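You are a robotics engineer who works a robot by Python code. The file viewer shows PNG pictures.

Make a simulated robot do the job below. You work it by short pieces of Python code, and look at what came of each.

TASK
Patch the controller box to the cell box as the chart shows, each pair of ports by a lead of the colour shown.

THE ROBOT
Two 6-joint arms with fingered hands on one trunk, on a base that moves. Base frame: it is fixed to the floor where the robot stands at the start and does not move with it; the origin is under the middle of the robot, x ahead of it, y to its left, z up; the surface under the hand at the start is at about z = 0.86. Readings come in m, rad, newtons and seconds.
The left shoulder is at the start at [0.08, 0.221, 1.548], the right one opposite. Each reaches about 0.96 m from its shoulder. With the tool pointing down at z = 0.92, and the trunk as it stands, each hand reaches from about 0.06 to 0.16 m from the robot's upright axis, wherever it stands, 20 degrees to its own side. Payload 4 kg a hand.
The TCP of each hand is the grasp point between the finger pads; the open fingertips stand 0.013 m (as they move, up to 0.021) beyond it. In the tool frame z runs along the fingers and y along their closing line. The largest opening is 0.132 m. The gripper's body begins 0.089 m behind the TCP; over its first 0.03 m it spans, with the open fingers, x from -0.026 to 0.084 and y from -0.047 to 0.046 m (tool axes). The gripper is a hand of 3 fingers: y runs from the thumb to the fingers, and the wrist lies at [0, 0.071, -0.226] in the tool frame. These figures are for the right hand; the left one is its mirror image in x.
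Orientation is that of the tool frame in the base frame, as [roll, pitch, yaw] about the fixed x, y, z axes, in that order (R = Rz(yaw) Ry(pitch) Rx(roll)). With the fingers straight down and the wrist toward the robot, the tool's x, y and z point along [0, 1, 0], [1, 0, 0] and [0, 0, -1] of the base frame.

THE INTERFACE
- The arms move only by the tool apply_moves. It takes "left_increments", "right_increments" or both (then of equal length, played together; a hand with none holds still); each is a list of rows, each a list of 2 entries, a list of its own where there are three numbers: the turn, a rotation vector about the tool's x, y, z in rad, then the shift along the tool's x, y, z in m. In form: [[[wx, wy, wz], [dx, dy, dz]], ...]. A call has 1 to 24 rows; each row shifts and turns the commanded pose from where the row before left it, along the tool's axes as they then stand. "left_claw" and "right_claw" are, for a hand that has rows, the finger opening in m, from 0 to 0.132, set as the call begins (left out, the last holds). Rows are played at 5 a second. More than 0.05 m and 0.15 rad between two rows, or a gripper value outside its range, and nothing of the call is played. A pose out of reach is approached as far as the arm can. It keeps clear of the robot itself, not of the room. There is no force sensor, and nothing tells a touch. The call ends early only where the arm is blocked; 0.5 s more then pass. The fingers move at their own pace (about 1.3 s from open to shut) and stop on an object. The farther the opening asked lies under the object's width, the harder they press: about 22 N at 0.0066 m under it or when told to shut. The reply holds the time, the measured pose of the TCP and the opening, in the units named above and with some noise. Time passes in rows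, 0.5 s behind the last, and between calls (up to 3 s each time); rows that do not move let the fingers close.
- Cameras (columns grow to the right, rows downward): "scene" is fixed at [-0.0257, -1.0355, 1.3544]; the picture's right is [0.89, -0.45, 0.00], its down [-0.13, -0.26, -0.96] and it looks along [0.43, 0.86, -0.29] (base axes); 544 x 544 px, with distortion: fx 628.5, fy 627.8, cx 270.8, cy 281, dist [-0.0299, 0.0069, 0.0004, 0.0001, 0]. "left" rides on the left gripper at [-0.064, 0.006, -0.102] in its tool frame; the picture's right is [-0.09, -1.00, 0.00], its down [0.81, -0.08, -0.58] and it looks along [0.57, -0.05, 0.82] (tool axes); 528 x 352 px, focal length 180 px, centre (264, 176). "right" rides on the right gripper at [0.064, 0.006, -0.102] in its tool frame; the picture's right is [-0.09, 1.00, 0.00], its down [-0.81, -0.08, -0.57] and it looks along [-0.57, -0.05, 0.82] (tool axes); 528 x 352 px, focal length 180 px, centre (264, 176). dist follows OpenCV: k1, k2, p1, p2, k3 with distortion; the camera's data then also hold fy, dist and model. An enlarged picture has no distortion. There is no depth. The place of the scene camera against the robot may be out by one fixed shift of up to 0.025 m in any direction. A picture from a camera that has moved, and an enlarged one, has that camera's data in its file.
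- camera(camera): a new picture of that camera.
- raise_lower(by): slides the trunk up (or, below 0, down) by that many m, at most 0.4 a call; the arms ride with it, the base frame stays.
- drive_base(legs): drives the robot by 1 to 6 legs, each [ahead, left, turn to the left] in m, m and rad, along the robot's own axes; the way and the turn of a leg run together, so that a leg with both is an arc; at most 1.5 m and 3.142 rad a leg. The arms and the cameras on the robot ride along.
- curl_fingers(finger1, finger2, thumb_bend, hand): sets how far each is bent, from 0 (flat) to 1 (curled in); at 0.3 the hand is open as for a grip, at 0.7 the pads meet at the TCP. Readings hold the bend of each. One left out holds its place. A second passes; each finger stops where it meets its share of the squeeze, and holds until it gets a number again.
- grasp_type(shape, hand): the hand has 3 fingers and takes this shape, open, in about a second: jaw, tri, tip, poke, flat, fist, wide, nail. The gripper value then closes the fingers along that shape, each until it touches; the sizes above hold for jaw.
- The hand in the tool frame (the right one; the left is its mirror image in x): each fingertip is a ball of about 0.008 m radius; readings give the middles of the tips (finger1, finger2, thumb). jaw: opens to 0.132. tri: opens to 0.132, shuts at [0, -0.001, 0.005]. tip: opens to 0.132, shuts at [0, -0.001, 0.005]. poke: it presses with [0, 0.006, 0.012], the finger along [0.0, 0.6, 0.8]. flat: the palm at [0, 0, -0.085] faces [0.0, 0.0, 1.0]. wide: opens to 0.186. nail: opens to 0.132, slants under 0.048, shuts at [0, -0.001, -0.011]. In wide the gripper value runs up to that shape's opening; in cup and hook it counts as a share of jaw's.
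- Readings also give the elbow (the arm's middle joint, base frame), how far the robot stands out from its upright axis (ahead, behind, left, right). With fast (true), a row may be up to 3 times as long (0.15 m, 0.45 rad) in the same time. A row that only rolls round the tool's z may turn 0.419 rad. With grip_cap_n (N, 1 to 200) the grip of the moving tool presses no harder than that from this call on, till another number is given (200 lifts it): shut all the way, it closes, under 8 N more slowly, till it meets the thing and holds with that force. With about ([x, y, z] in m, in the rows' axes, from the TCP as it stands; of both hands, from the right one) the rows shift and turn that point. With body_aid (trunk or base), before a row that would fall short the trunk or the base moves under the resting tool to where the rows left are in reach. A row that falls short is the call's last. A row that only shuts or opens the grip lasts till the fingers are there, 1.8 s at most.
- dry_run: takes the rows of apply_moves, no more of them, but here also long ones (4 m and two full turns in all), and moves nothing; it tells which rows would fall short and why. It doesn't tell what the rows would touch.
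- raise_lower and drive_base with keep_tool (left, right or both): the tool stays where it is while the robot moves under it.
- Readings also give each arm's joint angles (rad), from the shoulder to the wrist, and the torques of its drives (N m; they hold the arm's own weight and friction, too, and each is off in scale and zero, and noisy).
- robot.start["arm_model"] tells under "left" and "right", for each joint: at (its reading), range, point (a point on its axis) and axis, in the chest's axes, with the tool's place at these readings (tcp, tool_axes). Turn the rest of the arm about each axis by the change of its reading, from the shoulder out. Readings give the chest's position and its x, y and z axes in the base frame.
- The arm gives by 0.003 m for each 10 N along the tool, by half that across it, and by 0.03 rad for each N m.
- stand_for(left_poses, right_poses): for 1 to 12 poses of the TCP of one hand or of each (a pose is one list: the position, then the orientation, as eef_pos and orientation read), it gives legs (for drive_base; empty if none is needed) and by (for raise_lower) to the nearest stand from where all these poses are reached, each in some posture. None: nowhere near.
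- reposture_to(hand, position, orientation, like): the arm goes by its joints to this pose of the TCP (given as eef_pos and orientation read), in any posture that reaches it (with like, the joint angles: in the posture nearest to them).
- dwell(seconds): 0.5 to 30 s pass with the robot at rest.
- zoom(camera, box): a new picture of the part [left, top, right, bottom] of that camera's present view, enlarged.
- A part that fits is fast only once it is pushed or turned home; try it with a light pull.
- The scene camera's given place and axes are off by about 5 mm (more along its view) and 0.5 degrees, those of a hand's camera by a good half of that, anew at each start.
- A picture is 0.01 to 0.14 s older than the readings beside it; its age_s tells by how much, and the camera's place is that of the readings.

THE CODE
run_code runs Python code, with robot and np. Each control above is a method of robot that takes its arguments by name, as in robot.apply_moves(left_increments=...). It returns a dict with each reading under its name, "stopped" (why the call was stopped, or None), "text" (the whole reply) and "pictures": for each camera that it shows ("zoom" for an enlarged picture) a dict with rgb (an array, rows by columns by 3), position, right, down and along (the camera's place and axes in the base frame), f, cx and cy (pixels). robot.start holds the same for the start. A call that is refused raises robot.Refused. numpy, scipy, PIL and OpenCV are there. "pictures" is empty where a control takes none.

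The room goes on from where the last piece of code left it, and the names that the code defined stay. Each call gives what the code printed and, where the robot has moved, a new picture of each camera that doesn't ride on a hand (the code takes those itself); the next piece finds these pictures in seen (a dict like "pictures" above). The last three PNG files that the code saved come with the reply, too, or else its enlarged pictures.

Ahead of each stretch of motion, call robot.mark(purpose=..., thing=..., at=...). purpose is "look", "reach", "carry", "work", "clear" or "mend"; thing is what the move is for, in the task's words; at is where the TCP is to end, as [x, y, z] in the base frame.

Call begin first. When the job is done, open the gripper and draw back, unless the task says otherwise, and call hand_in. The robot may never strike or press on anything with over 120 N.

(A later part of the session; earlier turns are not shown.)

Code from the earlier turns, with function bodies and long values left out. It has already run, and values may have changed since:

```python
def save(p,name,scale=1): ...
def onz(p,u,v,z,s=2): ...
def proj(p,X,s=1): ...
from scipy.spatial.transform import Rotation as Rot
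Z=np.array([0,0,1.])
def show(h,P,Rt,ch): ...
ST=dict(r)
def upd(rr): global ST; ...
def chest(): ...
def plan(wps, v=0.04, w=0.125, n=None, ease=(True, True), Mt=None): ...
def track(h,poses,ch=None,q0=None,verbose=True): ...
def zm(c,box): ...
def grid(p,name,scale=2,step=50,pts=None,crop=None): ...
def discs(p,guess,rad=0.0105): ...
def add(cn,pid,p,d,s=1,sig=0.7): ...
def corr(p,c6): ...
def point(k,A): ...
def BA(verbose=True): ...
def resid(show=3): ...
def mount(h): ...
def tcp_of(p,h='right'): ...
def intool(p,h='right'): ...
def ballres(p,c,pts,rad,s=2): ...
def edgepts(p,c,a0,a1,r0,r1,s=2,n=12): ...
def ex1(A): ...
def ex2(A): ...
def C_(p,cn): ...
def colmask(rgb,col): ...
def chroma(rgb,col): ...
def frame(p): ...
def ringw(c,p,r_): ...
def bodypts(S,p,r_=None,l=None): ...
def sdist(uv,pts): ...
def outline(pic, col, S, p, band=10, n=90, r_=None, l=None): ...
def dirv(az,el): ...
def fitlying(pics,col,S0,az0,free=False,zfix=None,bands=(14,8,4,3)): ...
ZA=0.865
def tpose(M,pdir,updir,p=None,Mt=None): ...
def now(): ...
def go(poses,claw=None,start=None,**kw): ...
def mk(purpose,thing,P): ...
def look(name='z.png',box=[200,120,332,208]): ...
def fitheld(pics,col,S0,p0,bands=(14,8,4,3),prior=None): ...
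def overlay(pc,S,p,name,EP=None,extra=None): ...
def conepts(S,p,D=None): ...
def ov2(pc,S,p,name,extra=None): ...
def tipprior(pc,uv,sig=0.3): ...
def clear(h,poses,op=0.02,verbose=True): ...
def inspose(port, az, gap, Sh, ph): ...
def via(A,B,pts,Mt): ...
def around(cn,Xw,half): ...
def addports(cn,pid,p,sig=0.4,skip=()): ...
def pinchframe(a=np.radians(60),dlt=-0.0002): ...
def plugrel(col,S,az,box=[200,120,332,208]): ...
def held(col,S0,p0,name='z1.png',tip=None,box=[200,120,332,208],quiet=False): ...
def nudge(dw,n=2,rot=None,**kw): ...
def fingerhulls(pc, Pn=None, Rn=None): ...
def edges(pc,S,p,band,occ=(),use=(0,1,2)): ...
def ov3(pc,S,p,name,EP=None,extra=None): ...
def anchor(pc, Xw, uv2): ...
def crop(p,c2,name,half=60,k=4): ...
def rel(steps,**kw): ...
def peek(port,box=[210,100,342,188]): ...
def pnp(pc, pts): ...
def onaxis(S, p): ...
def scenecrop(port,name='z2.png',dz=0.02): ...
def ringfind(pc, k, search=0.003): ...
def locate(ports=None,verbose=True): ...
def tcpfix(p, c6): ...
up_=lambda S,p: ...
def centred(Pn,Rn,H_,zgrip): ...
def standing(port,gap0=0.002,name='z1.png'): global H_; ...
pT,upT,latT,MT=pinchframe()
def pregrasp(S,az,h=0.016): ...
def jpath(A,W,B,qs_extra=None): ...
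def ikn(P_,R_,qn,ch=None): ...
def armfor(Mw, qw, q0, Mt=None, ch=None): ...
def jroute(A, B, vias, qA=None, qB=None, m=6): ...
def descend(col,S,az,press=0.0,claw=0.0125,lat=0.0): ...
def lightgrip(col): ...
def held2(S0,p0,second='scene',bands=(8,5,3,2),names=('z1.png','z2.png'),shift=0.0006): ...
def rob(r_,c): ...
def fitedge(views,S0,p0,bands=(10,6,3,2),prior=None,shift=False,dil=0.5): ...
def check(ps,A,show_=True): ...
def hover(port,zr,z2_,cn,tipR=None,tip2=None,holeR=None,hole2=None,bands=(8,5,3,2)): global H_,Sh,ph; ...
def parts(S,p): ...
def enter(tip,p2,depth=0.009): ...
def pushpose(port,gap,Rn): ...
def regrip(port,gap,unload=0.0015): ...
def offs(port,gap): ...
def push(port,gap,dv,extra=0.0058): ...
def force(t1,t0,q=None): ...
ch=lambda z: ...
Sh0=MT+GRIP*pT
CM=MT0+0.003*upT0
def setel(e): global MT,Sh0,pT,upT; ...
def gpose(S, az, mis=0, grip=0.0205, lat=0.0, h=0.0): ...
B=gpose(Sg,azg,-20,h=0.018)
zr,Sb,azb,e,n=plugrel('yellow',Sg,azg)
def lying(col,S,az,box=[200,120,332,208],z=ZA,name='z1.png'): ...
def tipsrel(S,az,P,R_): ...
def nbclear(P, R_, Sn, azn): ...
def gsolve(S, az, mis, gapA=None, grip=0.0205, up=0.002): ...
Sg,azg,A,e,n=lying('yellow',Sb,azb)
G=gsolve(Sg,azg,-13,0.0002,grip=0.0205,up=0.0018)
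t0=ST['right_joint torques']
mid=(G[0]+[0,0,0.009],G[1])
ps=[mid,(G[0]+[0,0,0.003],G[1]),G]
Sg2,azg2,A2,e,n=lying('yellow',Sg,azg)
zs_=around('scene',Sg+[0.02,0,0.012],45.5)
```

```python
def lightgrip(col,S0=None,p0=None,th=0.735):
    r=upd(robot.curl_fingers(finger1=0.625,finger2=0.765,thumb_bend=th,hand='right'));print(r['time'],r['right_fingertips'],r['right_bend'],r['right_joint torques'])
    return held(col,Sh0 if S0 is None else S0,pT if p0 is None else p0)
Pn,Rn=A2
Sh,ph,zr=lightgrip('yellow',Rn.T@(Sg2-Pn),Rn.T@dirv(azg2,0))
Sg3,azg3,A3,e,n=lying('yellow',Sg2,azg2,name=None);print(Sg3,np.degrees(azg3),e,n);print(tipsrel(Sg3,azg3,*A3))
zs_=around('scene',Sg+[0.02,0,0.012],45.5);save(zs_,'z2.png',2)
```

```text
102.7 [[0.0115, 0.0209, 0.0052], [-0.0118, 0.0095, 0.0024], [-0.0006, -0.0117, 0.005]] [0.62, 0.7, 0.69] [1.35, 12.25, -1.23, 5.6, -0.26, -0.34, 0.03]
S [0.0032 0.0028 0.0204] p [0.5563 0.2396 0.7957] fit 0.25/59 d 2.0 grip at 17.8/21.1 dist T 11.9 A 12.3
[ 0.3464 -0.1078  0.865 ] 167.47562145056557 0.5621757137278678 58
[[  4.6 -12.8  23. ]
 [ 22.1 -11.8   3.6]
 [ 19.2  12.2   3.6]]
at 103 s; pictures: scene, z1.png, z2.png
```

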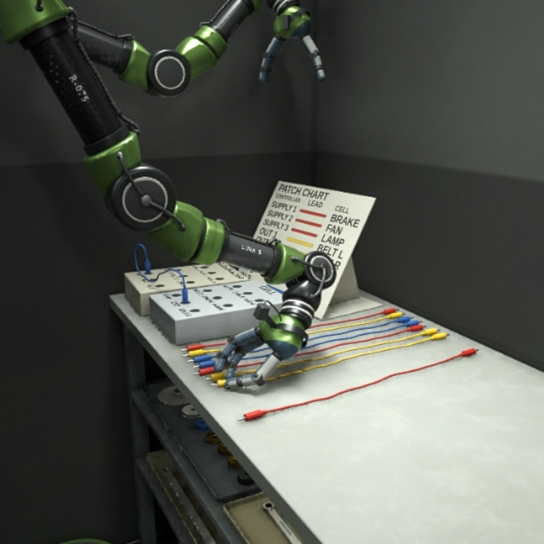

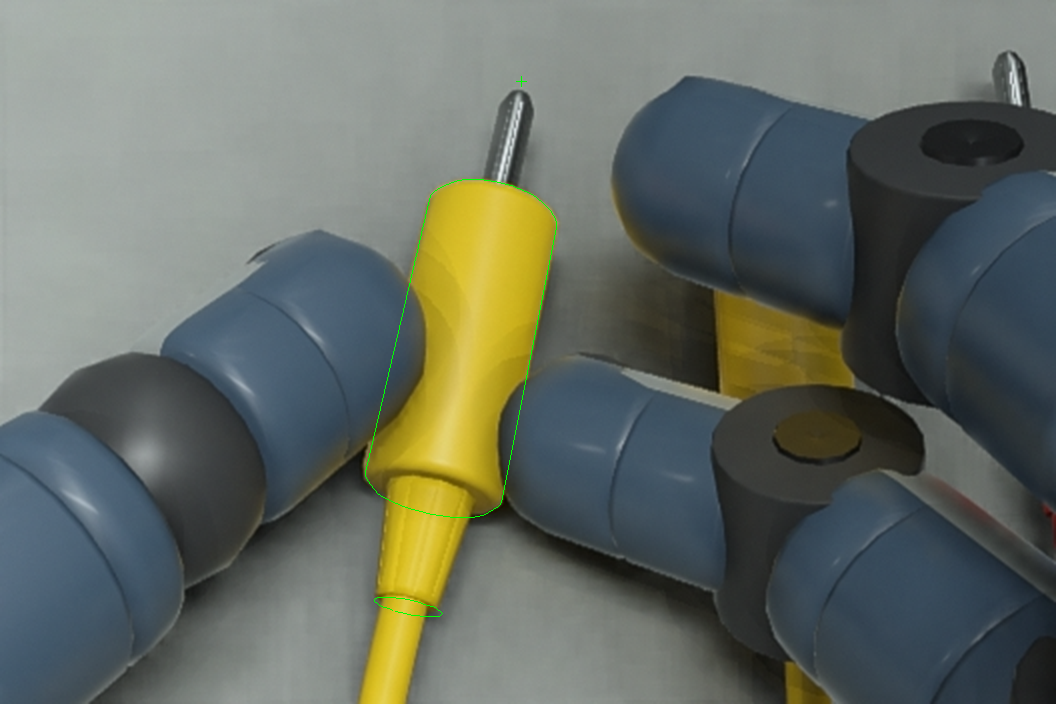

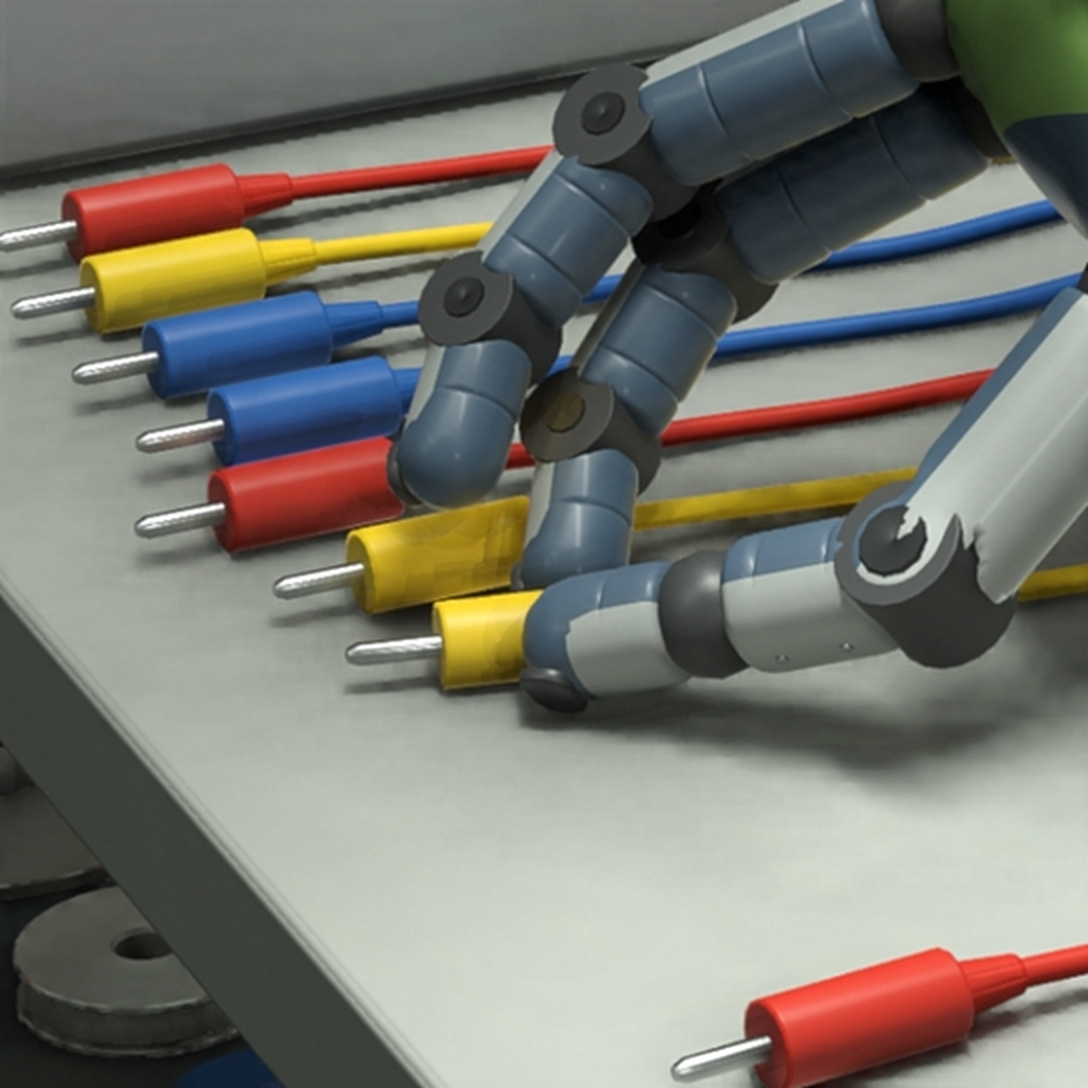

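```python
A=now();port='TABLE';B=inspose(port,-160,0.015,Sh,ph);print(show('right',*B,chest()))
M0=A[0]+A[1]@MT
wp=jroute(A,B,[(M0+[0,-0.003,0.025],0.08),((0.370,-0.18,0.975),0.35),((0.38,-0.25,1.04),0.6),((0.46,-0.08,1.06),0.85),((0.532,0.13,1.02),0.97)])
ps=plan(wp,v=0.04,w=0.125,Mt=MT);ok=check(ps,A)
for p_,r_ in ps: print(np.round(p_+r_@MT,3),np.round(r_@ph,2))
```

```text
[-0.71 -0.02  1.59 -1.05 -1.15 -1.13] m=0.85 | [-0.71 -0.02  1.59  2.09  1.15  2.01] m=0.77
armfor misses by [ 0.015  -0.0037 -0.0329]
armfor misses by [ 0.0279 -0.0082 -0.0592]
armfor misses by [ 0.0401 -0.0143 -0.0823]
armfor misses by [ 0.0521 -0.0219 -0.1033]
armfor misses by [ 0.0648 -0.0311 -0.1238]
armfor misses by [ 0.0782 -0.0434 -0.143 ]
armfor misses by [ 0.0904 -0.0564 -0.1583]
armfor misses by [ 0.1002 -0.0664 -0.1691]
armfor misses by [ 0.1077 -0.0701 -0.177 ]
armfor misses by [ 0.1164 -0.0699 -0.1851]
armfor misses by [ 0.1261 -0.0661 -0.193 ]
armfor misses by [ 0.136  -0.0589 -0.1997]
armfor misses by [ 0.145  -0.0489 -0.2043]
armfor misses by [ 0.1524 -0.0372 -0.2064]
armfor misses by [ 0.1577 -0.0251 -0.2061]
armfor misses by [ 0.1607 -0.0141 -0.2041]
armfor misses by [ 0.1618 -0.0044 -0.2009]
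armfor misses by [ 0.161   0.005  -0.1959]
armfor misses by [ 0.1584  0.0139 -0.1895]
armfor misses by [ 0.1542  0.022  -0.1818]
armfor misses by [ 0.1486  0.029  -0.1731]
armfor misses by [ 0.1418  0.0348 -0.1638]
armfor misses by [ 0.1341  0.0393 -0.1542]
armfor misses by [ 0.1259  0.0426 -0.1445]
armfor misses by [ 0.1175  0.0448 -0.1349]
armfor misses by [ 0.1085  0.0458 -0.1254]
armfor misses by [ 0.0968  0.0446 -0.1139]
armfor misses by [ 0.0836  0.0416 -0.1008]
armfor misses by [ 0.0703  0.0374 -0.0871]
right 24 rows; far: [] min margin -0.03 max step 0.27 end q [-0.71 -0.02  0.    1.59 -1.05 -1.15 -1.13]
right clear {'table': (0.005, 0, 2), 'back': (0.289, 1, 10), 'left': (0.264, 23, 10), 'cell': (0.023, 23, 0), 'ctrl': (0.088, 23, 1), 'chart': (0.15, 23, 2)}
right hand would fall short: row 4, 5, 6 (row 4: joint 5 at its end (1 is at the shoulder); short by 0.008 m and 0.035 rad; another posture of the arm reaches the last pose; with body_aid the robot looks for a place from which the rows are in reach)
[ 0.366 -0.111  0.871] [-0.98  0.2   0.06]
[ 0.366 -0.112  0.884] [-0.97  0.19  0.14]
[ 0.367 -0.12   0.908] [-0.98  0.2   0.09]
[ 0.367 -0.137  0.932] [-0.97  0.23 -0.02]
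[ 0.369 -0.158  0.954] [-0.95  0.29 -0.12]
[ 0.37  -0.179  0.974] [-0.91  0.33 -0.23]
[ 0.372 -0.2    0.994] [-0.87  0.38 -0.33]
[ 0.374 -0.223  1.014] [-0.81  0.41 -0.42]
[ 0.377 -0.245  1.032] [-0.74  0.44 -0.52]
[ 0.385 -0.246  1.044] [-0.67  0.41 -0.61]
[ 0.399 -0.22   1.05 ] [-0.65  0.34 -0.68]
[ 0.414 -0.189  1.054] [-0.62  0.27 -0.74]
[ 0.429 -0.155  1.057] [-0.59  0.2  -0.78]
[ 0.444 -0.119  1.059] [-0.54  0.13 -0.83]
[ 0.459 -0.083  1.06 ] [-0.49  0.08 -0.87]
[ 0.473 -0.046  1.059] [-0.42  0.04 -0.91]
[ 0.488 -0.01   1.055] [-0.35  0.02 -0.94]
[0.501 0.026 1.049] [-0.28  0.   -0.96]
[0.513 0.062 1.041] [-0.22 -0.01 -0.98]
[0.524 0.098 1.031] [-0.15 -0.01 -0.99]
[0.533 0.134 1.018] [-0.09 -0.   -1.  ]
[0.539 0.165 0.997] [-0.04  0.   -1.  ]
[0.542 0.186 0.976] [-0.01  0.   -1.  ]
[0.543 0.195 0.966] [ 0.  0. -1.]
at 103 s; pictures: scene, 515_zoom.png
```

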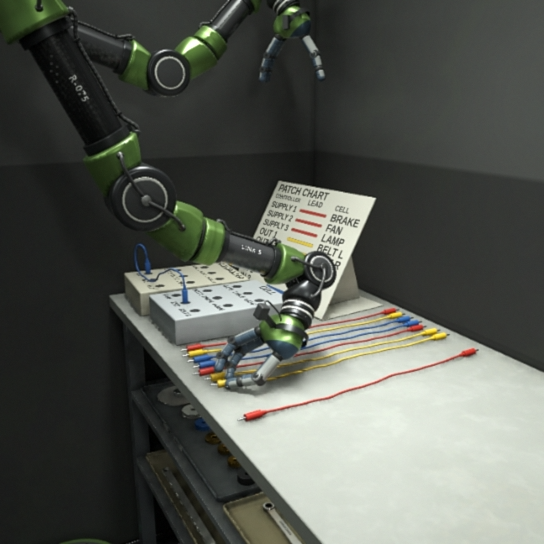

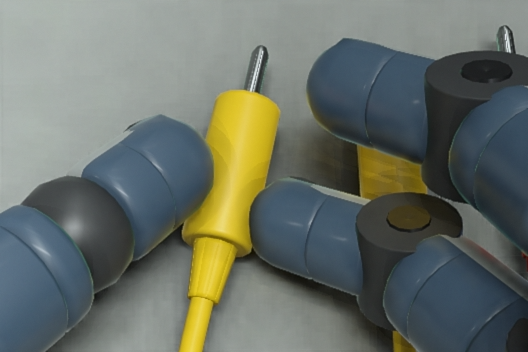

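```python
wp=via(A,B,[(M0+[0,-0.003,0.025],0.05),((0.370,-0.18,0.975),0.42),((0.38,-0.25,1.04),0.66),((0.46,-0.08,1.06),0.88),((0.532,0.13,1.02),0.98)],MT)
ps=plan(wp,v=0.04,w=0.125,Mt=MT);ok=check(ps,A);res=track('right',ps,verbose=False)
for (p_,r_),q in zip(ps,res): print(np.round(p_+r_@MT,3),np.round(r_@ph,2),np.round(q[0],2))
```

```text
right 24 rows; far: [] min margin 0.12 max step 0.24 end q [-0.71 -0.02  0.    1.59 -1.05 -1.15 -1.13]
right clear {'table': (0.013, 0, 2), 'back': (0.315, 0, 10), 'left': (0.264, 23, 10), 'cell': (0.023, 23, 0), 'ctrl': (0.088, 23, 1), 'chart': (0.15, 23, 2)}
every row is in reach
[ 0.366 -0.112  0.88 ] [-0.98  0.19 -0.01] [ 0.08  0.28  0.    0.99 -0.58 -1.86 -2.15]
[ 0.366 -0.116  0.901] [-0.98  0.17 -0.1 ] [ 0.08  0.19  0.    1.22 -0.59 -1.89 -2.22]
[ 0.367 -0.126  0.92 ] [-0.97  0.14 -0.21] [ 0.1   0.1   0.    1.44 -0.6  -1.87 -2.27]
[ 0.367 -0.138  0.936] [-0.94  0.11 -0.32] [ 0.14  0.03  0.    1.61 -0.59 -1.82 -2.32]
[ 0.368 -0.153  0.949] [-0.9   0.09 -0.43] [ 0.18 -0.04  0.    1.75 -0.56 -1.75 -2.36]
[ 0.369 -0.169  0.964] [-0.85  0.07 -0.53] [ 0.24 -0.09  0.    1.87 -0.52 -1.67 -2.41]
[ 0.37  -0.186  0.981] [-0.78  0.05 -0.62] [ 0.32 -0.14  0.    1.99 -0.46 -1.58 -2.47]
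[ 0.373 -0.212  1.004] [-0.7   0.03 -0.71] [ 0.43 -0.17  0.    2.08 -0.37 -1.5  -2.56]
[ 0.376 -0.238  1.026] [-0.62  0.01 -0.79] [ 0.55 -0.18  0.    2.15 -0.24 -1.42 -2.67]
[ 0.38 -0.25  1.04] [-0.52  0.   -0.85] [ 0.64 -0.21  0.    2.2  -0.11 -1.34 -2.74]
[ 0.396 -0.224  1.049] [-0.43 -0.   -0.9 ] [ 0.59 -0.26  0.    2.25 -0.08 -1.26 -2.68]
[ 0.413 -0.189  1.054] [-0.37 -0.01 -0.93] [ 0.48 -0.3   0.    2.28 -0.11 -1.2  -2.57]
[ 0.429 -0.154  1.057] [-0.31 -0.01 -0.95] [ 0.36 -0.34  0.    2.29 -0.18 -1.15 -2.44]
[ 0.444 -0.118  1.059] [-0.26 -0.01 -0.97] [ 0.22 -0.36  0.    2.29 -0.27 -1.1  -2.29]
[ 0.459 -0.082  1.06 ] [-0.2  -0.01 -0.98] [ 0.09 -0.37  0.    2.28 -0.38 -1.05 -2.13]
[ 0.474 -0.046  1.059] [-0.17 -0.01 -0.99] [-0.06 -0.35  0.    2.25 -0.5  -1.07 -1.98]
[ 0.488 -0.01   1.055] [-0.14 -0.01 -0.99] [-0.19 -0.32  0.    2.2  -0.6  -1.1  -1.84]
[0.501 0.026 1.049] [-0.11 -0.01 -0.99] [-0.31 -0.28  0.    2.14 -0.69 -1.12 -1.71]
[0.513 0.062 1.041] [-0.09 -0.01 -1.  ] [-0.41 -0.23  0.    2.06 -0.78 -1.14 -1.6 ]
[0.524 0.098 1.031] [-0.06 -0.   -1.  ] [-0.51 -0.18  0.    1.97 -0.85 -1.16 -1.49]
[0.533 0.134 1.018] [-0.03 -0.   -1.  ] [-0.59 -0.13  0.    1.87 -0.92 -1.17 -1.38]
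[0.539 0.165 0.997] [-0.02 -0.   -1.  ] [-0.65 -0.07  0.    1.75 -0.99 -1.17 -1.26]
[0.542 0.186 0.976] [-0. -0. -1.] [-0.69 -0.03  0.    1.64 -1.03 -1.16 -1.17]
[0.543 0.195 0.966] [-0. -0. -1.] [-0.71 -0.02  0.    1.59 -1.05 -1.15 -1.13]
at 103 s; pictures: scene
```

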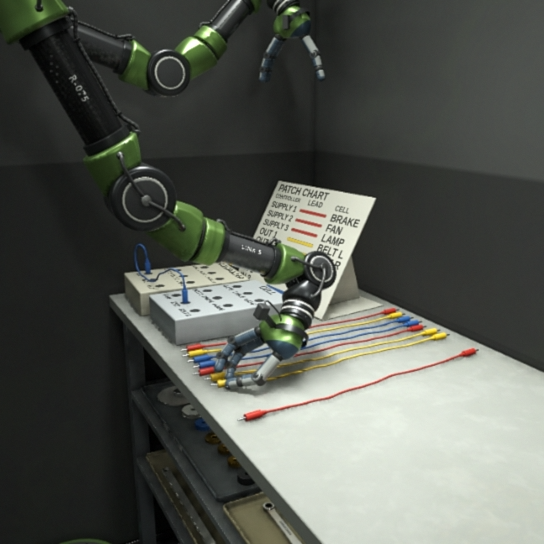

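```python
mk('carry','yellow lead, first plug to TABLE',B[0])
go(ps[:2],start=A)
S1,p1,zr=held('yellow',Sh,ph)
if np.linalg.norm(S1-Sh)<0.003 and p1@ph>0.98:
    go(ps[2:10],start=ps[1])
    S1,p1,zr=held('yellow',S1,p1)
zs_=around('scene',[0.78,-0.12,0.865],70);save(zs_,'z2.png',2)
```

```text
t 103.9 err [0.5501 0.6176 0.4506] mm [-0.0036  0.0035  0.0022] w 0.0204 cz 1.5389
S [0.0025 0.0038 0.0209] p [0.5222 0.2961 0.7998] fit 0.14/59 d 2.1 grip at 19.3/20.6 dist T 13.1 A 12.5
t 106.2 err [-2.8363  1.5701  0.5471] mm [-0.0062  0.0051  0.0044] w 0.0183 cz 1.5393
S [ 0.0285  0.011  -0.0257] p [0.5007 0.3635 0.7856] fit 0.46/14 d -45.4 grip at -1.0/0.9 dist T 45.4 A 49.8
at 106 s; pictures: scene, z1.png, z2.png
```

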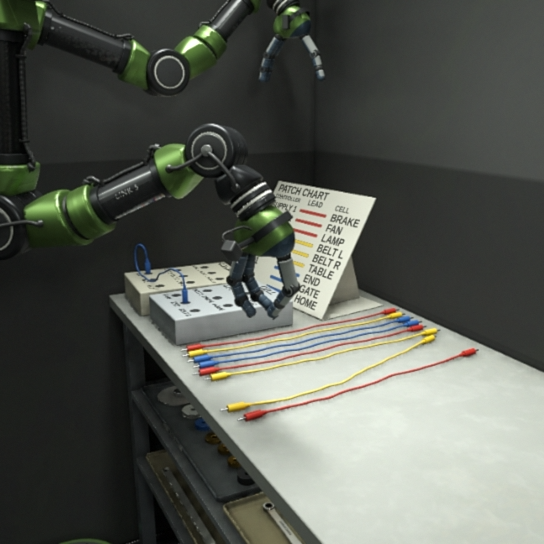

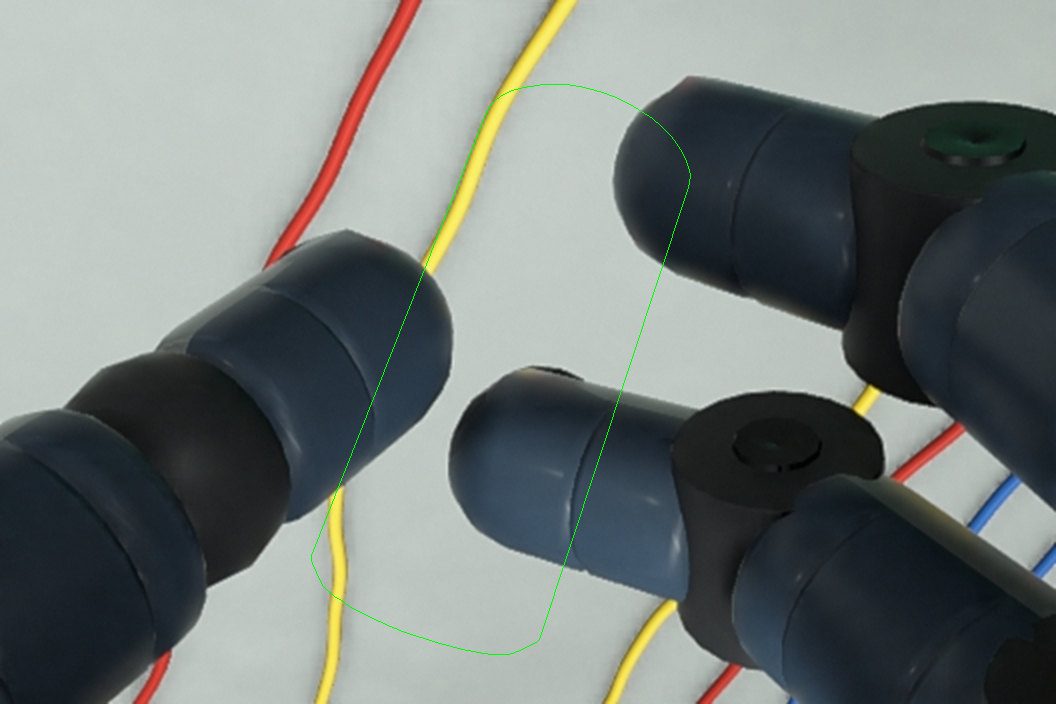

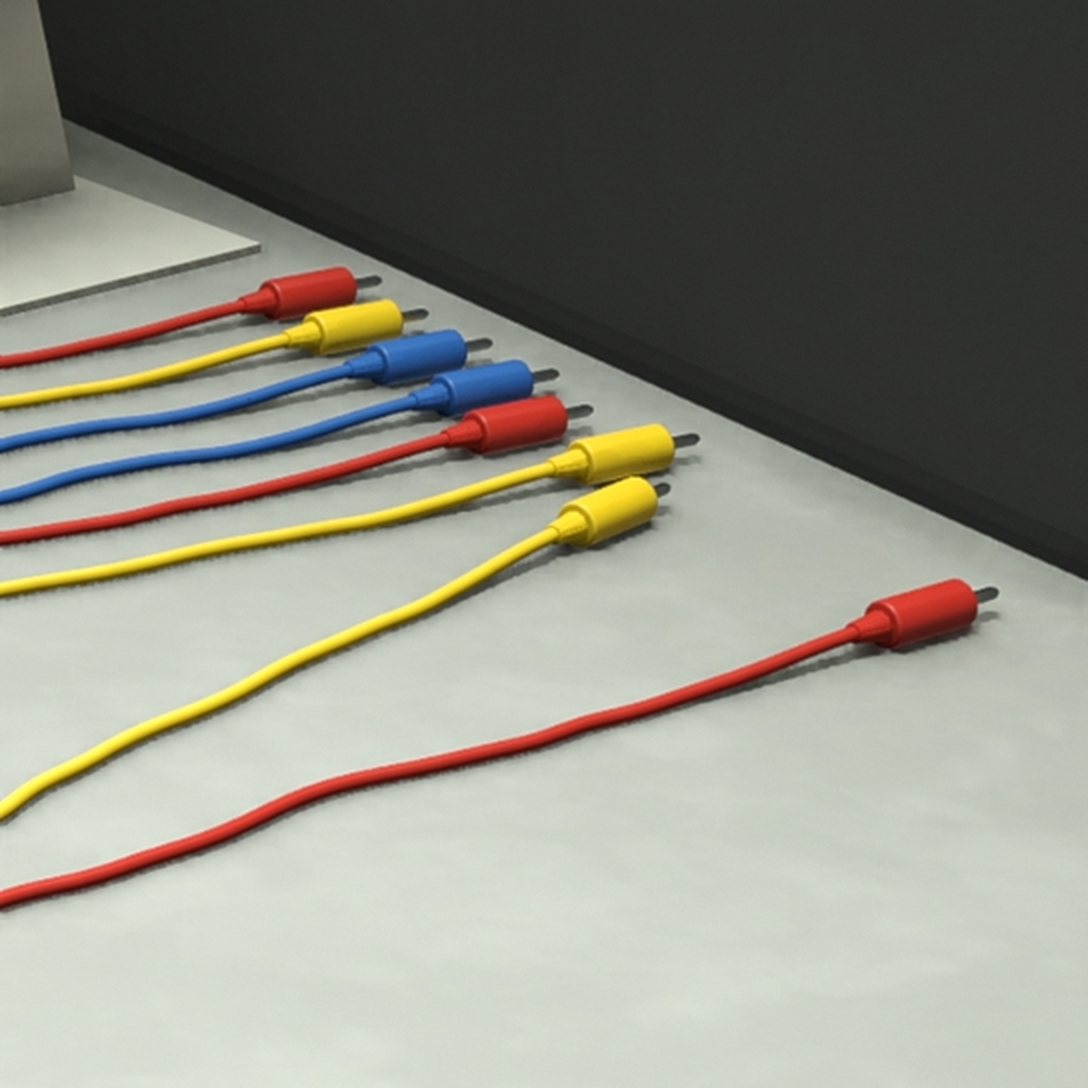

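```python
print(ST['right_fingertips'],ST['right_bend'])
zs_=around('scene',[0.37,-0.215,0.865],45.5);sc=C_(zs_,'scene');save(zs_,'z2.png',2)
zr=robot.camera(camera='right')['pictures']['right'];save(zr,'z1.png',2)
```

```text
[[0.0115, 0.0209, 0.0052], [-0.0124, 0.0049, 0.0021], [0.0003, -0.0098, 0.0032]] [0.62, 0.72, 0.7]
at 106 s; pictures: z2.png, z1.png
```

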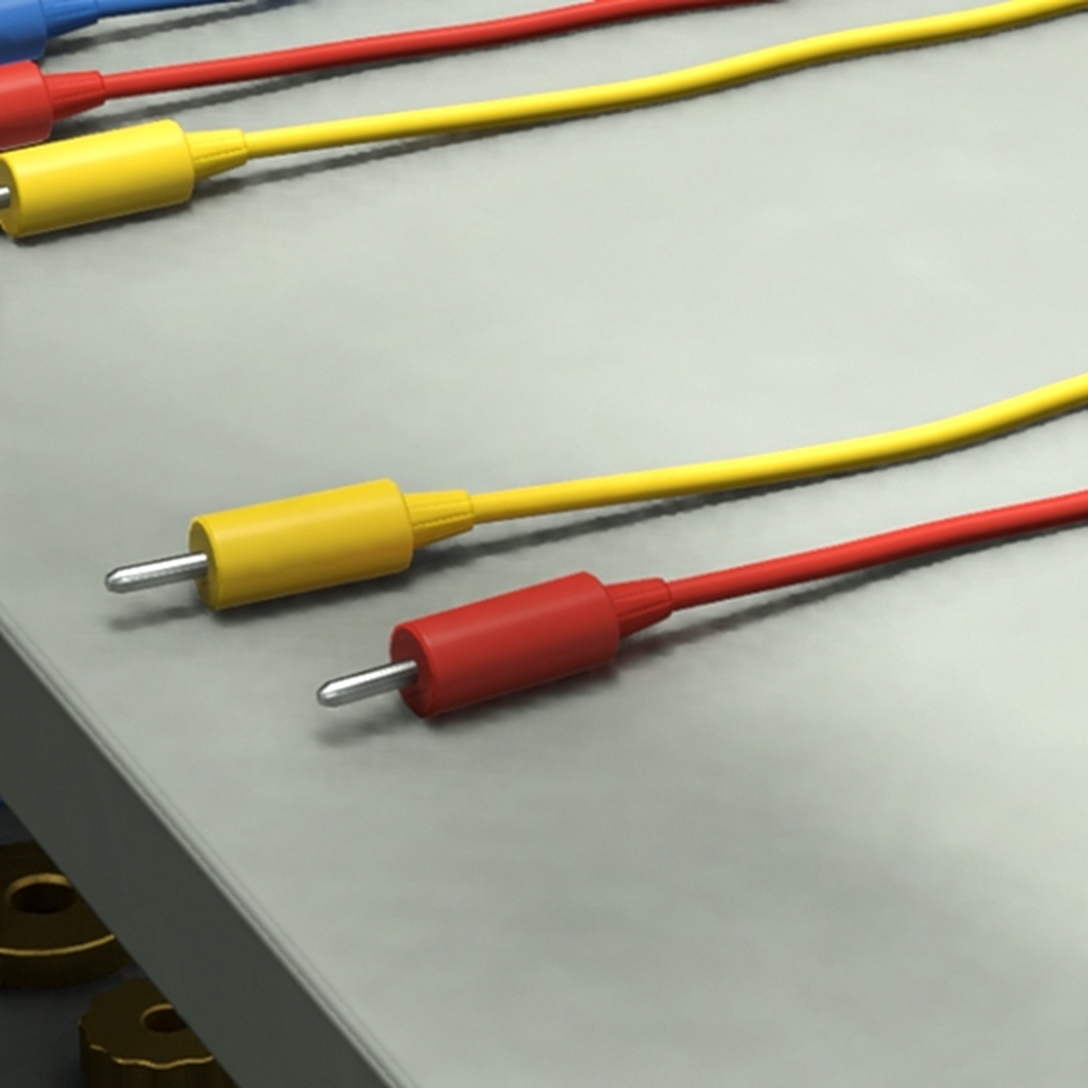

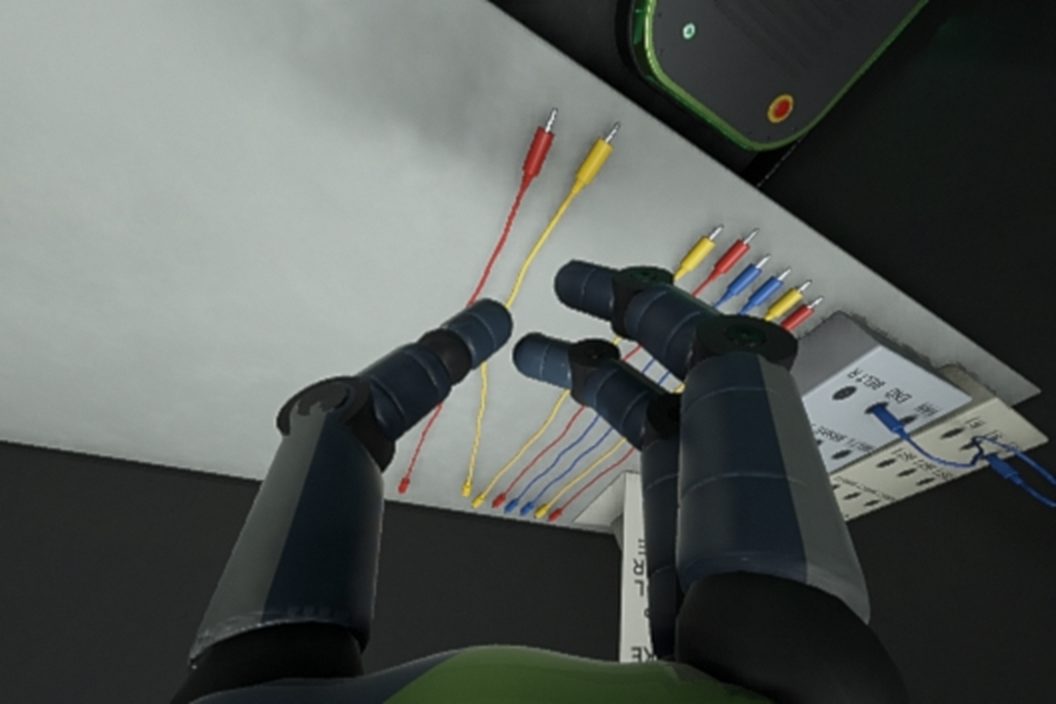

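```python
def fromscene(sc,col,uvS,uvR):
    a,b=onz(sc,*uvS,ZA),onz(sc,*uvR,ZA);d=a-b
    x,EP,e=fitlying([sc],col,np.array([a[0],a[1],ZA]),np.arctan2(d[1],d[0]),zfix=True)
    print(col,x[:2],np.degrees(x[2]),'fit %.2f/%d'%(e,len(EP[0])));return np.array([x[0],x[1],ZA]),x[2]
Sg,azg=fromscene(sc,'yellow',(205,565),(472,507));Sr,azr=fromscene(sc,'red',(412,670),(670,594))
azg%=2*np.pi
setel(31)
def rolled(G,S,az,deg):
    # roll about the plug, >0 lowers the finger side
    D=Rot.from_rotvec(dirv(az,0)*np.radians(deg)).as_matrix();c=G[0]+G[1]@CM
    return c+D@(G[0]-c),D@G[1]
TIP0=[[0.012,0.0145,0.005],[-0.012,0.0145,0.005],[0,-0.015,0.004]]
_t=ST['right_fingertips'];ST['right_fingertips']=TIP0
for mis in(0,5,10,15,20):
    G=gsolve(Sg,azg,mis);print(mis,tipsrel(Sg,azg,*G).tolist(),nbclear(*G,Sr,azr),show('right',*G,chest()).split('|')[0])
print(tipsrel(Sg,azg,*rolled(G,Sg,azg,3)))
ST['right_fingertips']=_t
zs_=around('scene',[0.82,-0.11,0.865],45.5);sc2=C_(zs_,'scene');save(zs_,'z2.png',2)
```

```text
yellow [ 0.3265 -0.1997] 175.50430945603847 fit 0.61/77
red [ 0.339  -0.2394] -175.65311639079334 fit 0.36/77
0 [[8.5, -6.3, 21.4], [19.7, -15.9, 2.6], [21.3, 15.9, 2.5]] [np.float64(39.3), np.float64(-9.2)] [ 0.22  0.38  0.7  -0.73 -1.66 -2.32] m=0.35 
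5 [[8.0, -5.1, 21.4], [18.3, -15.8, 2.6], [22.7, 15.8, 2.5]] [np.float64(39.3), np.float64(-8.5)] [ 0.19  0.35  0.76 -0.76 -1.64 -2.38] m=0.36 
10 [[7.6, -4.0, 21.4], [16.9, -15.5, 2.6], [24.1, 15.5, 2.5]] [np.float64(39.3), np.float64(-6.6)] [ 0.16  0.31  0.82 -0.79 -1.62 -2.43] m=0.38 
15 [[7.3, -2.9, 21.4], [15.6, -15.1, 2.6], [25.4, 15.2, 2.5]] [np.float64(39.1), np.float64(-4.4)] [ 0.13  0.27  0.87 -0.82 -1.6  -2.47] m=0.41 
20 [[7.1, -1.7, 21.4], [14.3, -14.7, 2.6], [26.7, 14.7, 2.5]] [np.float64(38.8), np.float64(-2.2)] [ 0.1   0.23  0.93 -0.84 -1.57 -2.52] m=0.44 
[[  7.1  -2.7  21.4]
 [ 14.3 -14.6   1.8]
 [ 26.7  14.7   3.3]]
at 106 s; pictures: z2.png
```

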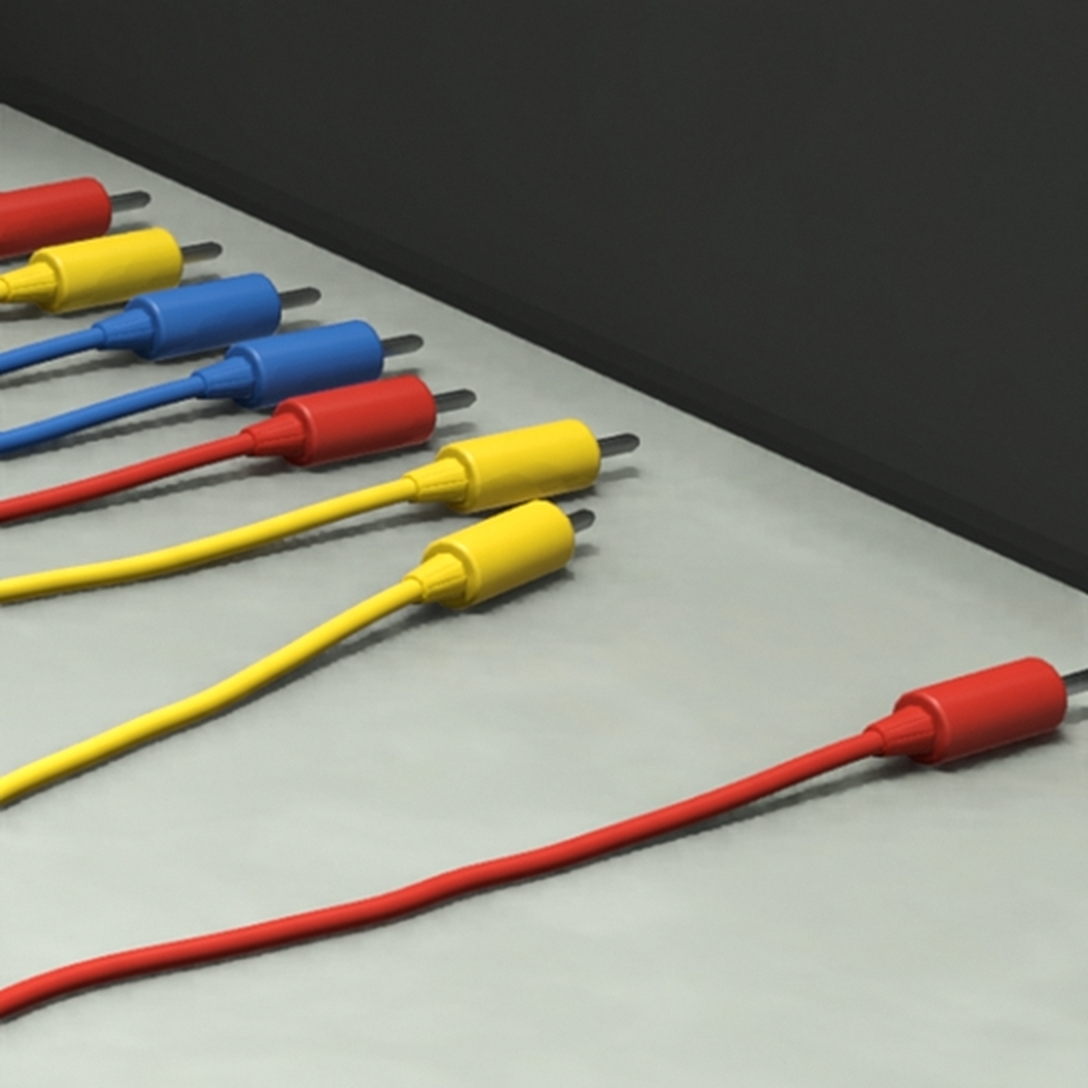

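```python
Sy,azy=Sg.copy(),azg
Sg,azg=Sr.copy(),azr%(2*np.pi)
A=now();B=rolled(gpose(Sg,azg,0,h=0.016),Sg,azg,2.5);print(show('right',*B,chest()))
MB=B[0]+B[1]@MT
wp=via(A,B,[(MB+[0.004,0,0.045],0.8)],MT)
ps=plan(wp,v=0.04,w=0.135,Mt=MT);ok=check(ps,A)
if ok:
    mk('reach','red lead, near plug',B[0]);go(ps,claw=0.0135,start=A)
    Sg,azg,A,e,n=lying('red',Sg,azg);print(Sg,np.degrees(azg),e,n,ST['right_fingertips']);print(tipsrel(Sg,azg,*A))
    zs_=around('scene',Sg+[0.02,0,0.012],45.5);save(zs_,'z2.png',2)
```

```text
[ 0.23  0.36  0.78 -0.85 -1.61 -2.45] m=0.40 | [0.23 0.36 0.78 2.29 1.61 0.69] m=0.40
right 11 rows; far: [] min margin 0.27 max step 0.23 end q [ 0.23  0.36  0.    0.78 -0.85 -1.61 -2.45]
right clear {'table': (0.015, 10, 2), 'back': (0.318, 10, 10), 'left': (0.614, 10, 10), 'cell': (0.223, 10, 10), 'ctrl': (0.409, 10, 10), 'chart': (0.269, 10, 10)}
every row is in reach
t 109.1 err [ 1.2389 -2.0582  2.0164] mm [0.0045 0.0016 0.0002] w 0.0133 cz 1.5395
[ 0.3378 -0.2377  0.865 ] 184.38877785432868 0.3554294944795373 82 [[0.0107, 0.0148, 0.0048], [-0.0127, 0.0153, 0.0047], [-0.0003, -0.0159, 0.0044]]
[[ 11.4  -3.8  36.4]
 [ 22.4 -12.9  17.9]
 [ 23.5  20.6  18.5]]
at 109 s; pictures: scene, z1.png, z2.png
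```

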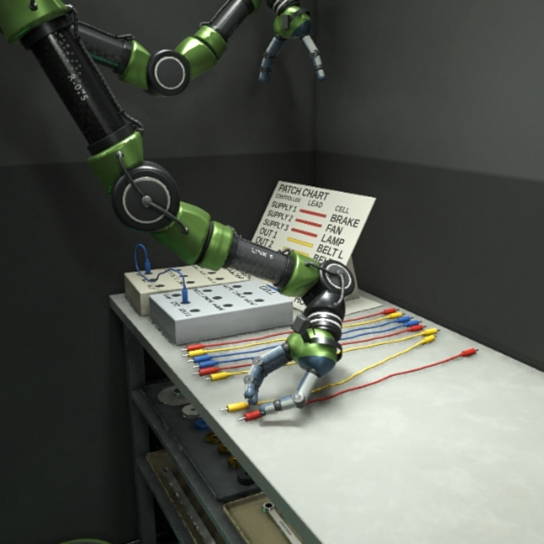

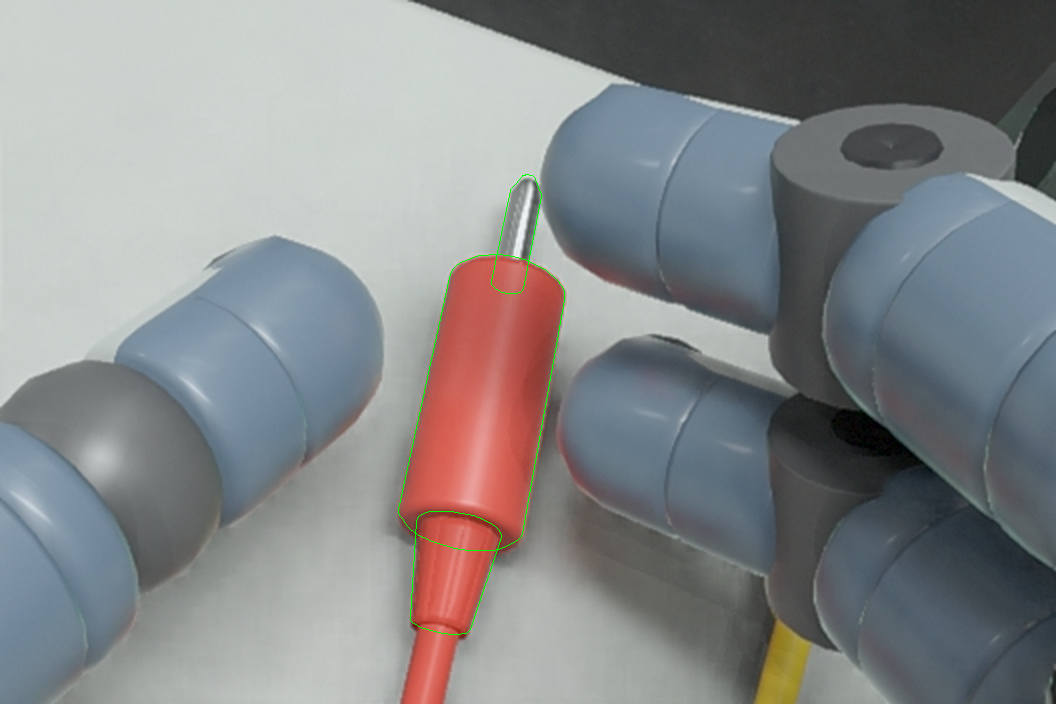

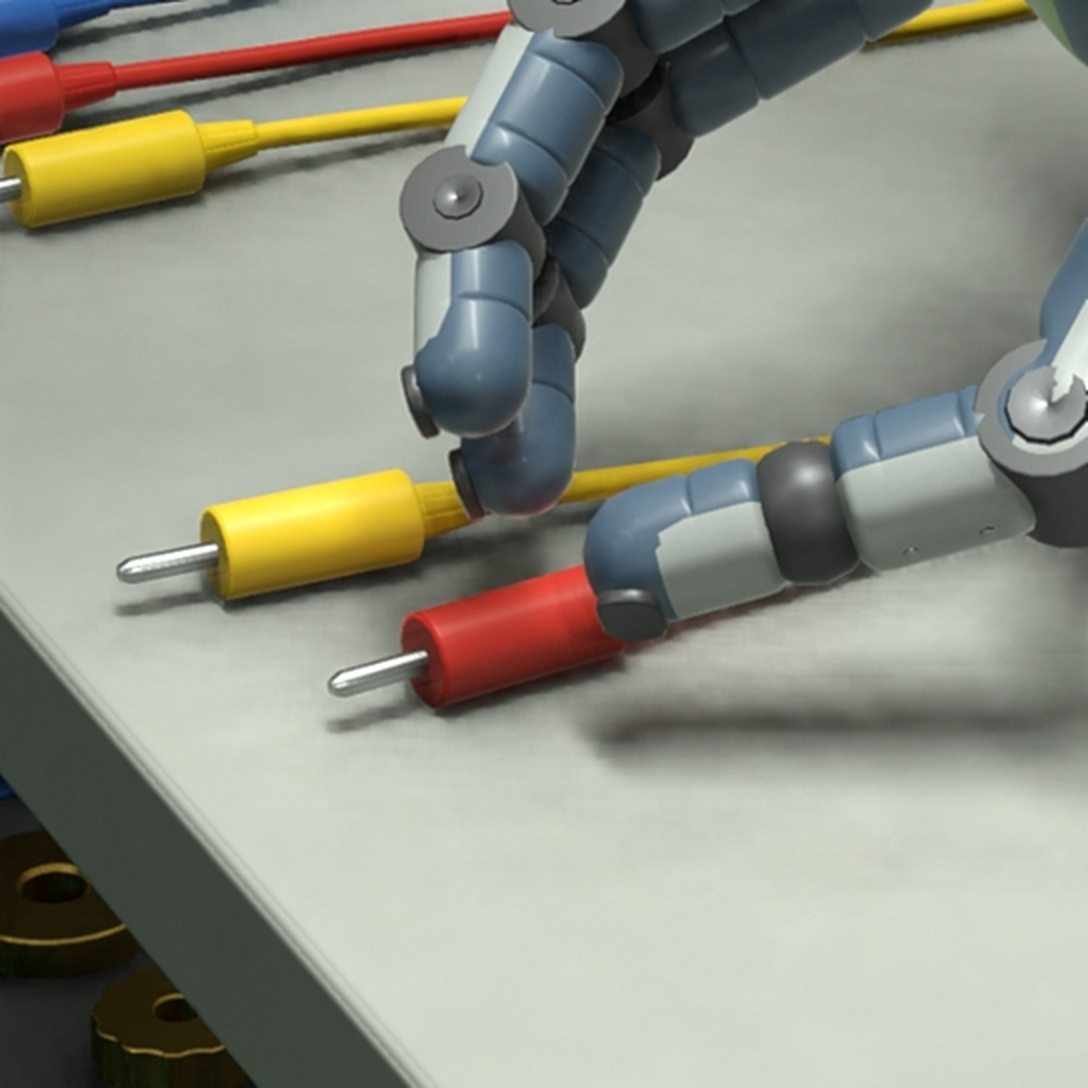

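```python
TC=np.array([[0.0115,0.0209,0.0052],[-0.012,0.0105,0.003],[-0.0003,-0.0122,0.0045]])   # tips when holding
TO=np.array([[0.0118,0.0150,0.005],[-0.012,0.0155,0.0048],[-0.0003,-0.0155,0.0043]])   # tips at claw 0.0135
def tipsrel(S,az,P,R_,tp=None):
    p=dirv(az,0);left=np.cross(Z,p);d=P+np.array(TO if tp is None else tp)@R_.T-S
    return np.round(np.stack([-d@p,d@left,d[:,2]],1)*1e3,1)
def gsolve(S,az,mis=0,side='T',gap=0.0005,grip=0.020,upT_=0.0022,dAT=-0.0016):
    G=gpose(S,az,mis);p=dirv(az,0);left=np.cross(Z,p)
    v=G[1]@(TC[1]-TC[2]);deg=np.degrees((v[2]-dAT)/np.hypot(v[0],v[1]))
    P,R_=rolled(G,S,az+np.radians(mis),deg);t=tipsrel(S,az,P,R_)/1e3
    dl={'T':0.0147+gap-t[2,1],'A':-(0.0133+gap)-t[1,1],'C':(0.0014-t[1,1]-t[2,1])/2}[side]
    return P+left*dl+p*((t[1,0]+t[2,0])/2-grip)+Z*(upT_-t[2,2]),R_
G=gsolve(Sg,azg,0,'T',0.0008);print(tipsrel(Sg,azg,*G),tipsrel(Sg,azg,*G,TC))
def down(col,S,az,A,G,cap,purpose='reach',thing='plug'):
    mk(purpose,thing,G[0]);t0=ST['right_joint torques'];h=(A[0]-G[0])[2]
    go([(G[0]+[0,0,max(h*0.6,0.0095)],G[1]),(G[0]+[0,0,0.0035],G[1]),G],start=A,grip_cap_n=cap)
    S2,az2,A2,e,n=lying(col,S,az);print(S2,np.degrees(az2),'fit %.2f/%d'%(e,n),tipsrel(S2,az2,*A2).tolist(),force(ST['right_joint torques'],t0))
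    return S2,az2,A2
Sg2,azg2,A2=down('red',Sg,azg,A,G,3.5,thing='red lead, near plug')
BOXS=None
def side(name,S=None):
    global BOXS
    if S is not None:
        u,v=proj(C_(robot.camera(camera='scene')['pictures']['scene'],'scene'),S);BOXS=[u-45.5,v-45.5,u+45.5,v+45.5]
    z_=zm('scene',BOXS);crop(z_,(544,544),name,200,2);return z_
zA=side('z2.png',Sg+[0.02,0,0.006])
```

```text
[[  7.9  -8.2  21. ]
 [ 19.1 -17.6   2.2]
 [ 20.8  15.5   2.2]] [[  6.6 -13.8  22.4]
 [ 21.8 -13.    1.5]
 [ 19.9  12.4   3.1]]
t 110.0 err [0.8141 0.1662 2.7449] mm [-0.0071  0.0004 -0.0011] w 0.0138 cz 1.5396
[ 0.3393 -0.2373  0.865 ] 184.74407364194676 fit 0.37/81 [[8.6, -8.9, 22.2], [19.9, -18.1, 3.4], [21.3, 15.0, 3.7]] [ 0.0764  1.0103 -5.4678]
at 110 s; pictures: scene, z1.png, z2.png
```

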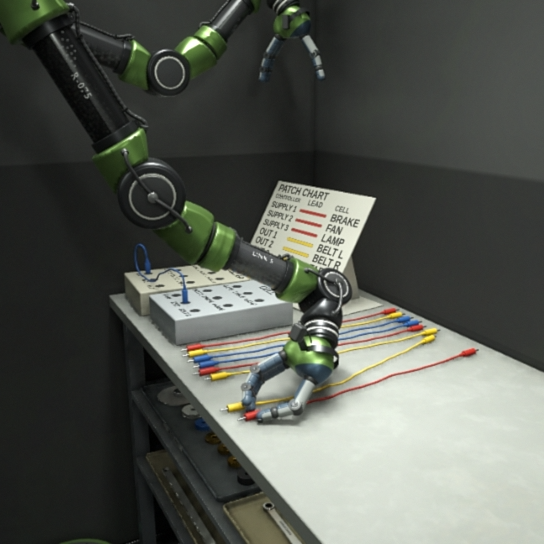

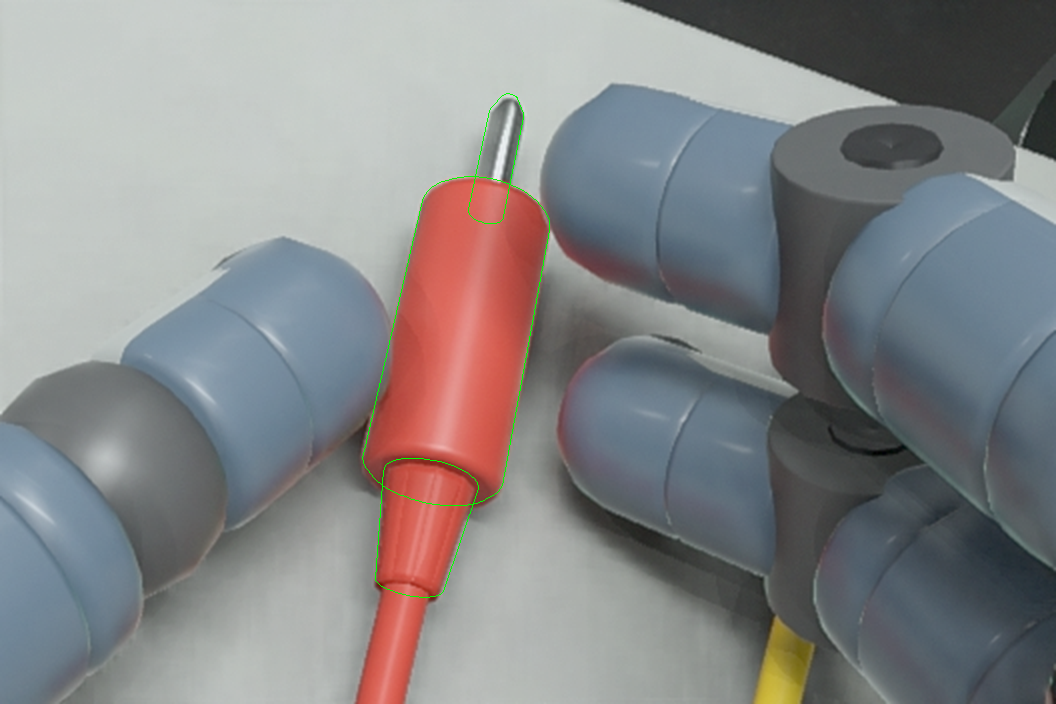

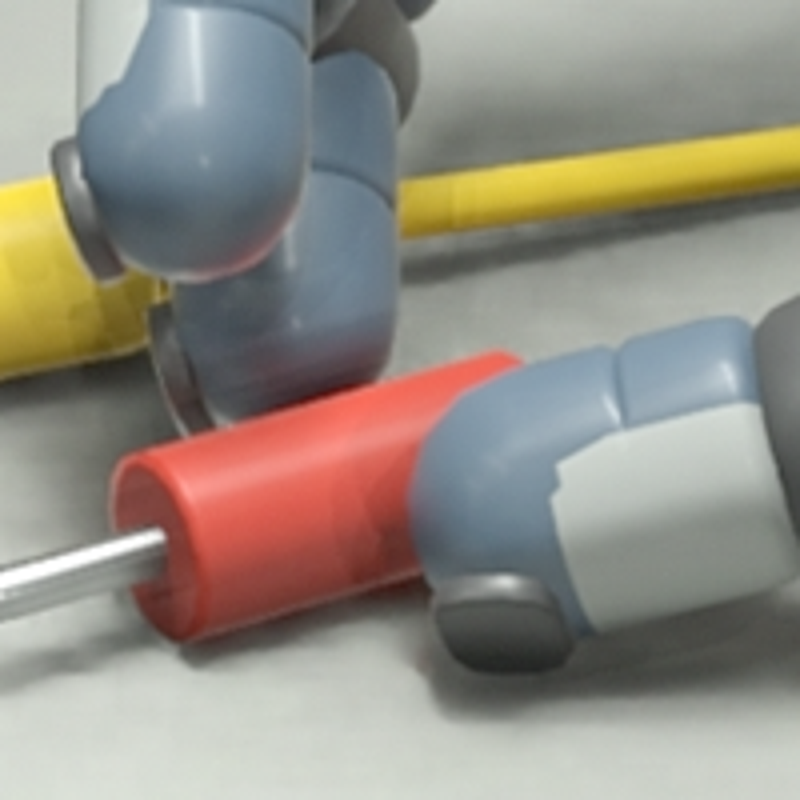

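```python
Pn,Rn=A2
Sh,ph,zr=lightgrip('red',Rn.T@(Sg2-Pn),Rn.T@dirv(azg2,0))
Sg3,azg3,A3,e,n=lying('red',Sg2,azg2,name=None);print(Sg3,np.degrees(azg3),e,n);print(tipsrel(Sg3,azg3,*A3,ST['right_fingertips']))
zB=side('z2.png')
```

```text
111.1 [[0.0119, 0.0194, 0.0049], [-0.0117, 0.0135, 0.0041], [-0.0001, -0.0136, 0.004]] [0.63, 0.68, 0.67] [0.71, 12.02, -1.08, 5.21, 0.38, 0.79, 0.66]
S [0.002  0.0032 0.022 ] p [0.4695 0.2227 0.8544] fit 0.15/77 d 2.1 grip at 20.1/19.4 dist T 14.4 A 15.3
[ 0.3364 -0.2376  0.865 ] 184.44165518319286 0.36718892611739307 76
[[  8.6 -11.5  24.5]
 [ 21.6 -14.8   4.2]
 [ 22.   14.6   5.3]]
at 111 s; pictures: scene, z1.png, z2.png
```

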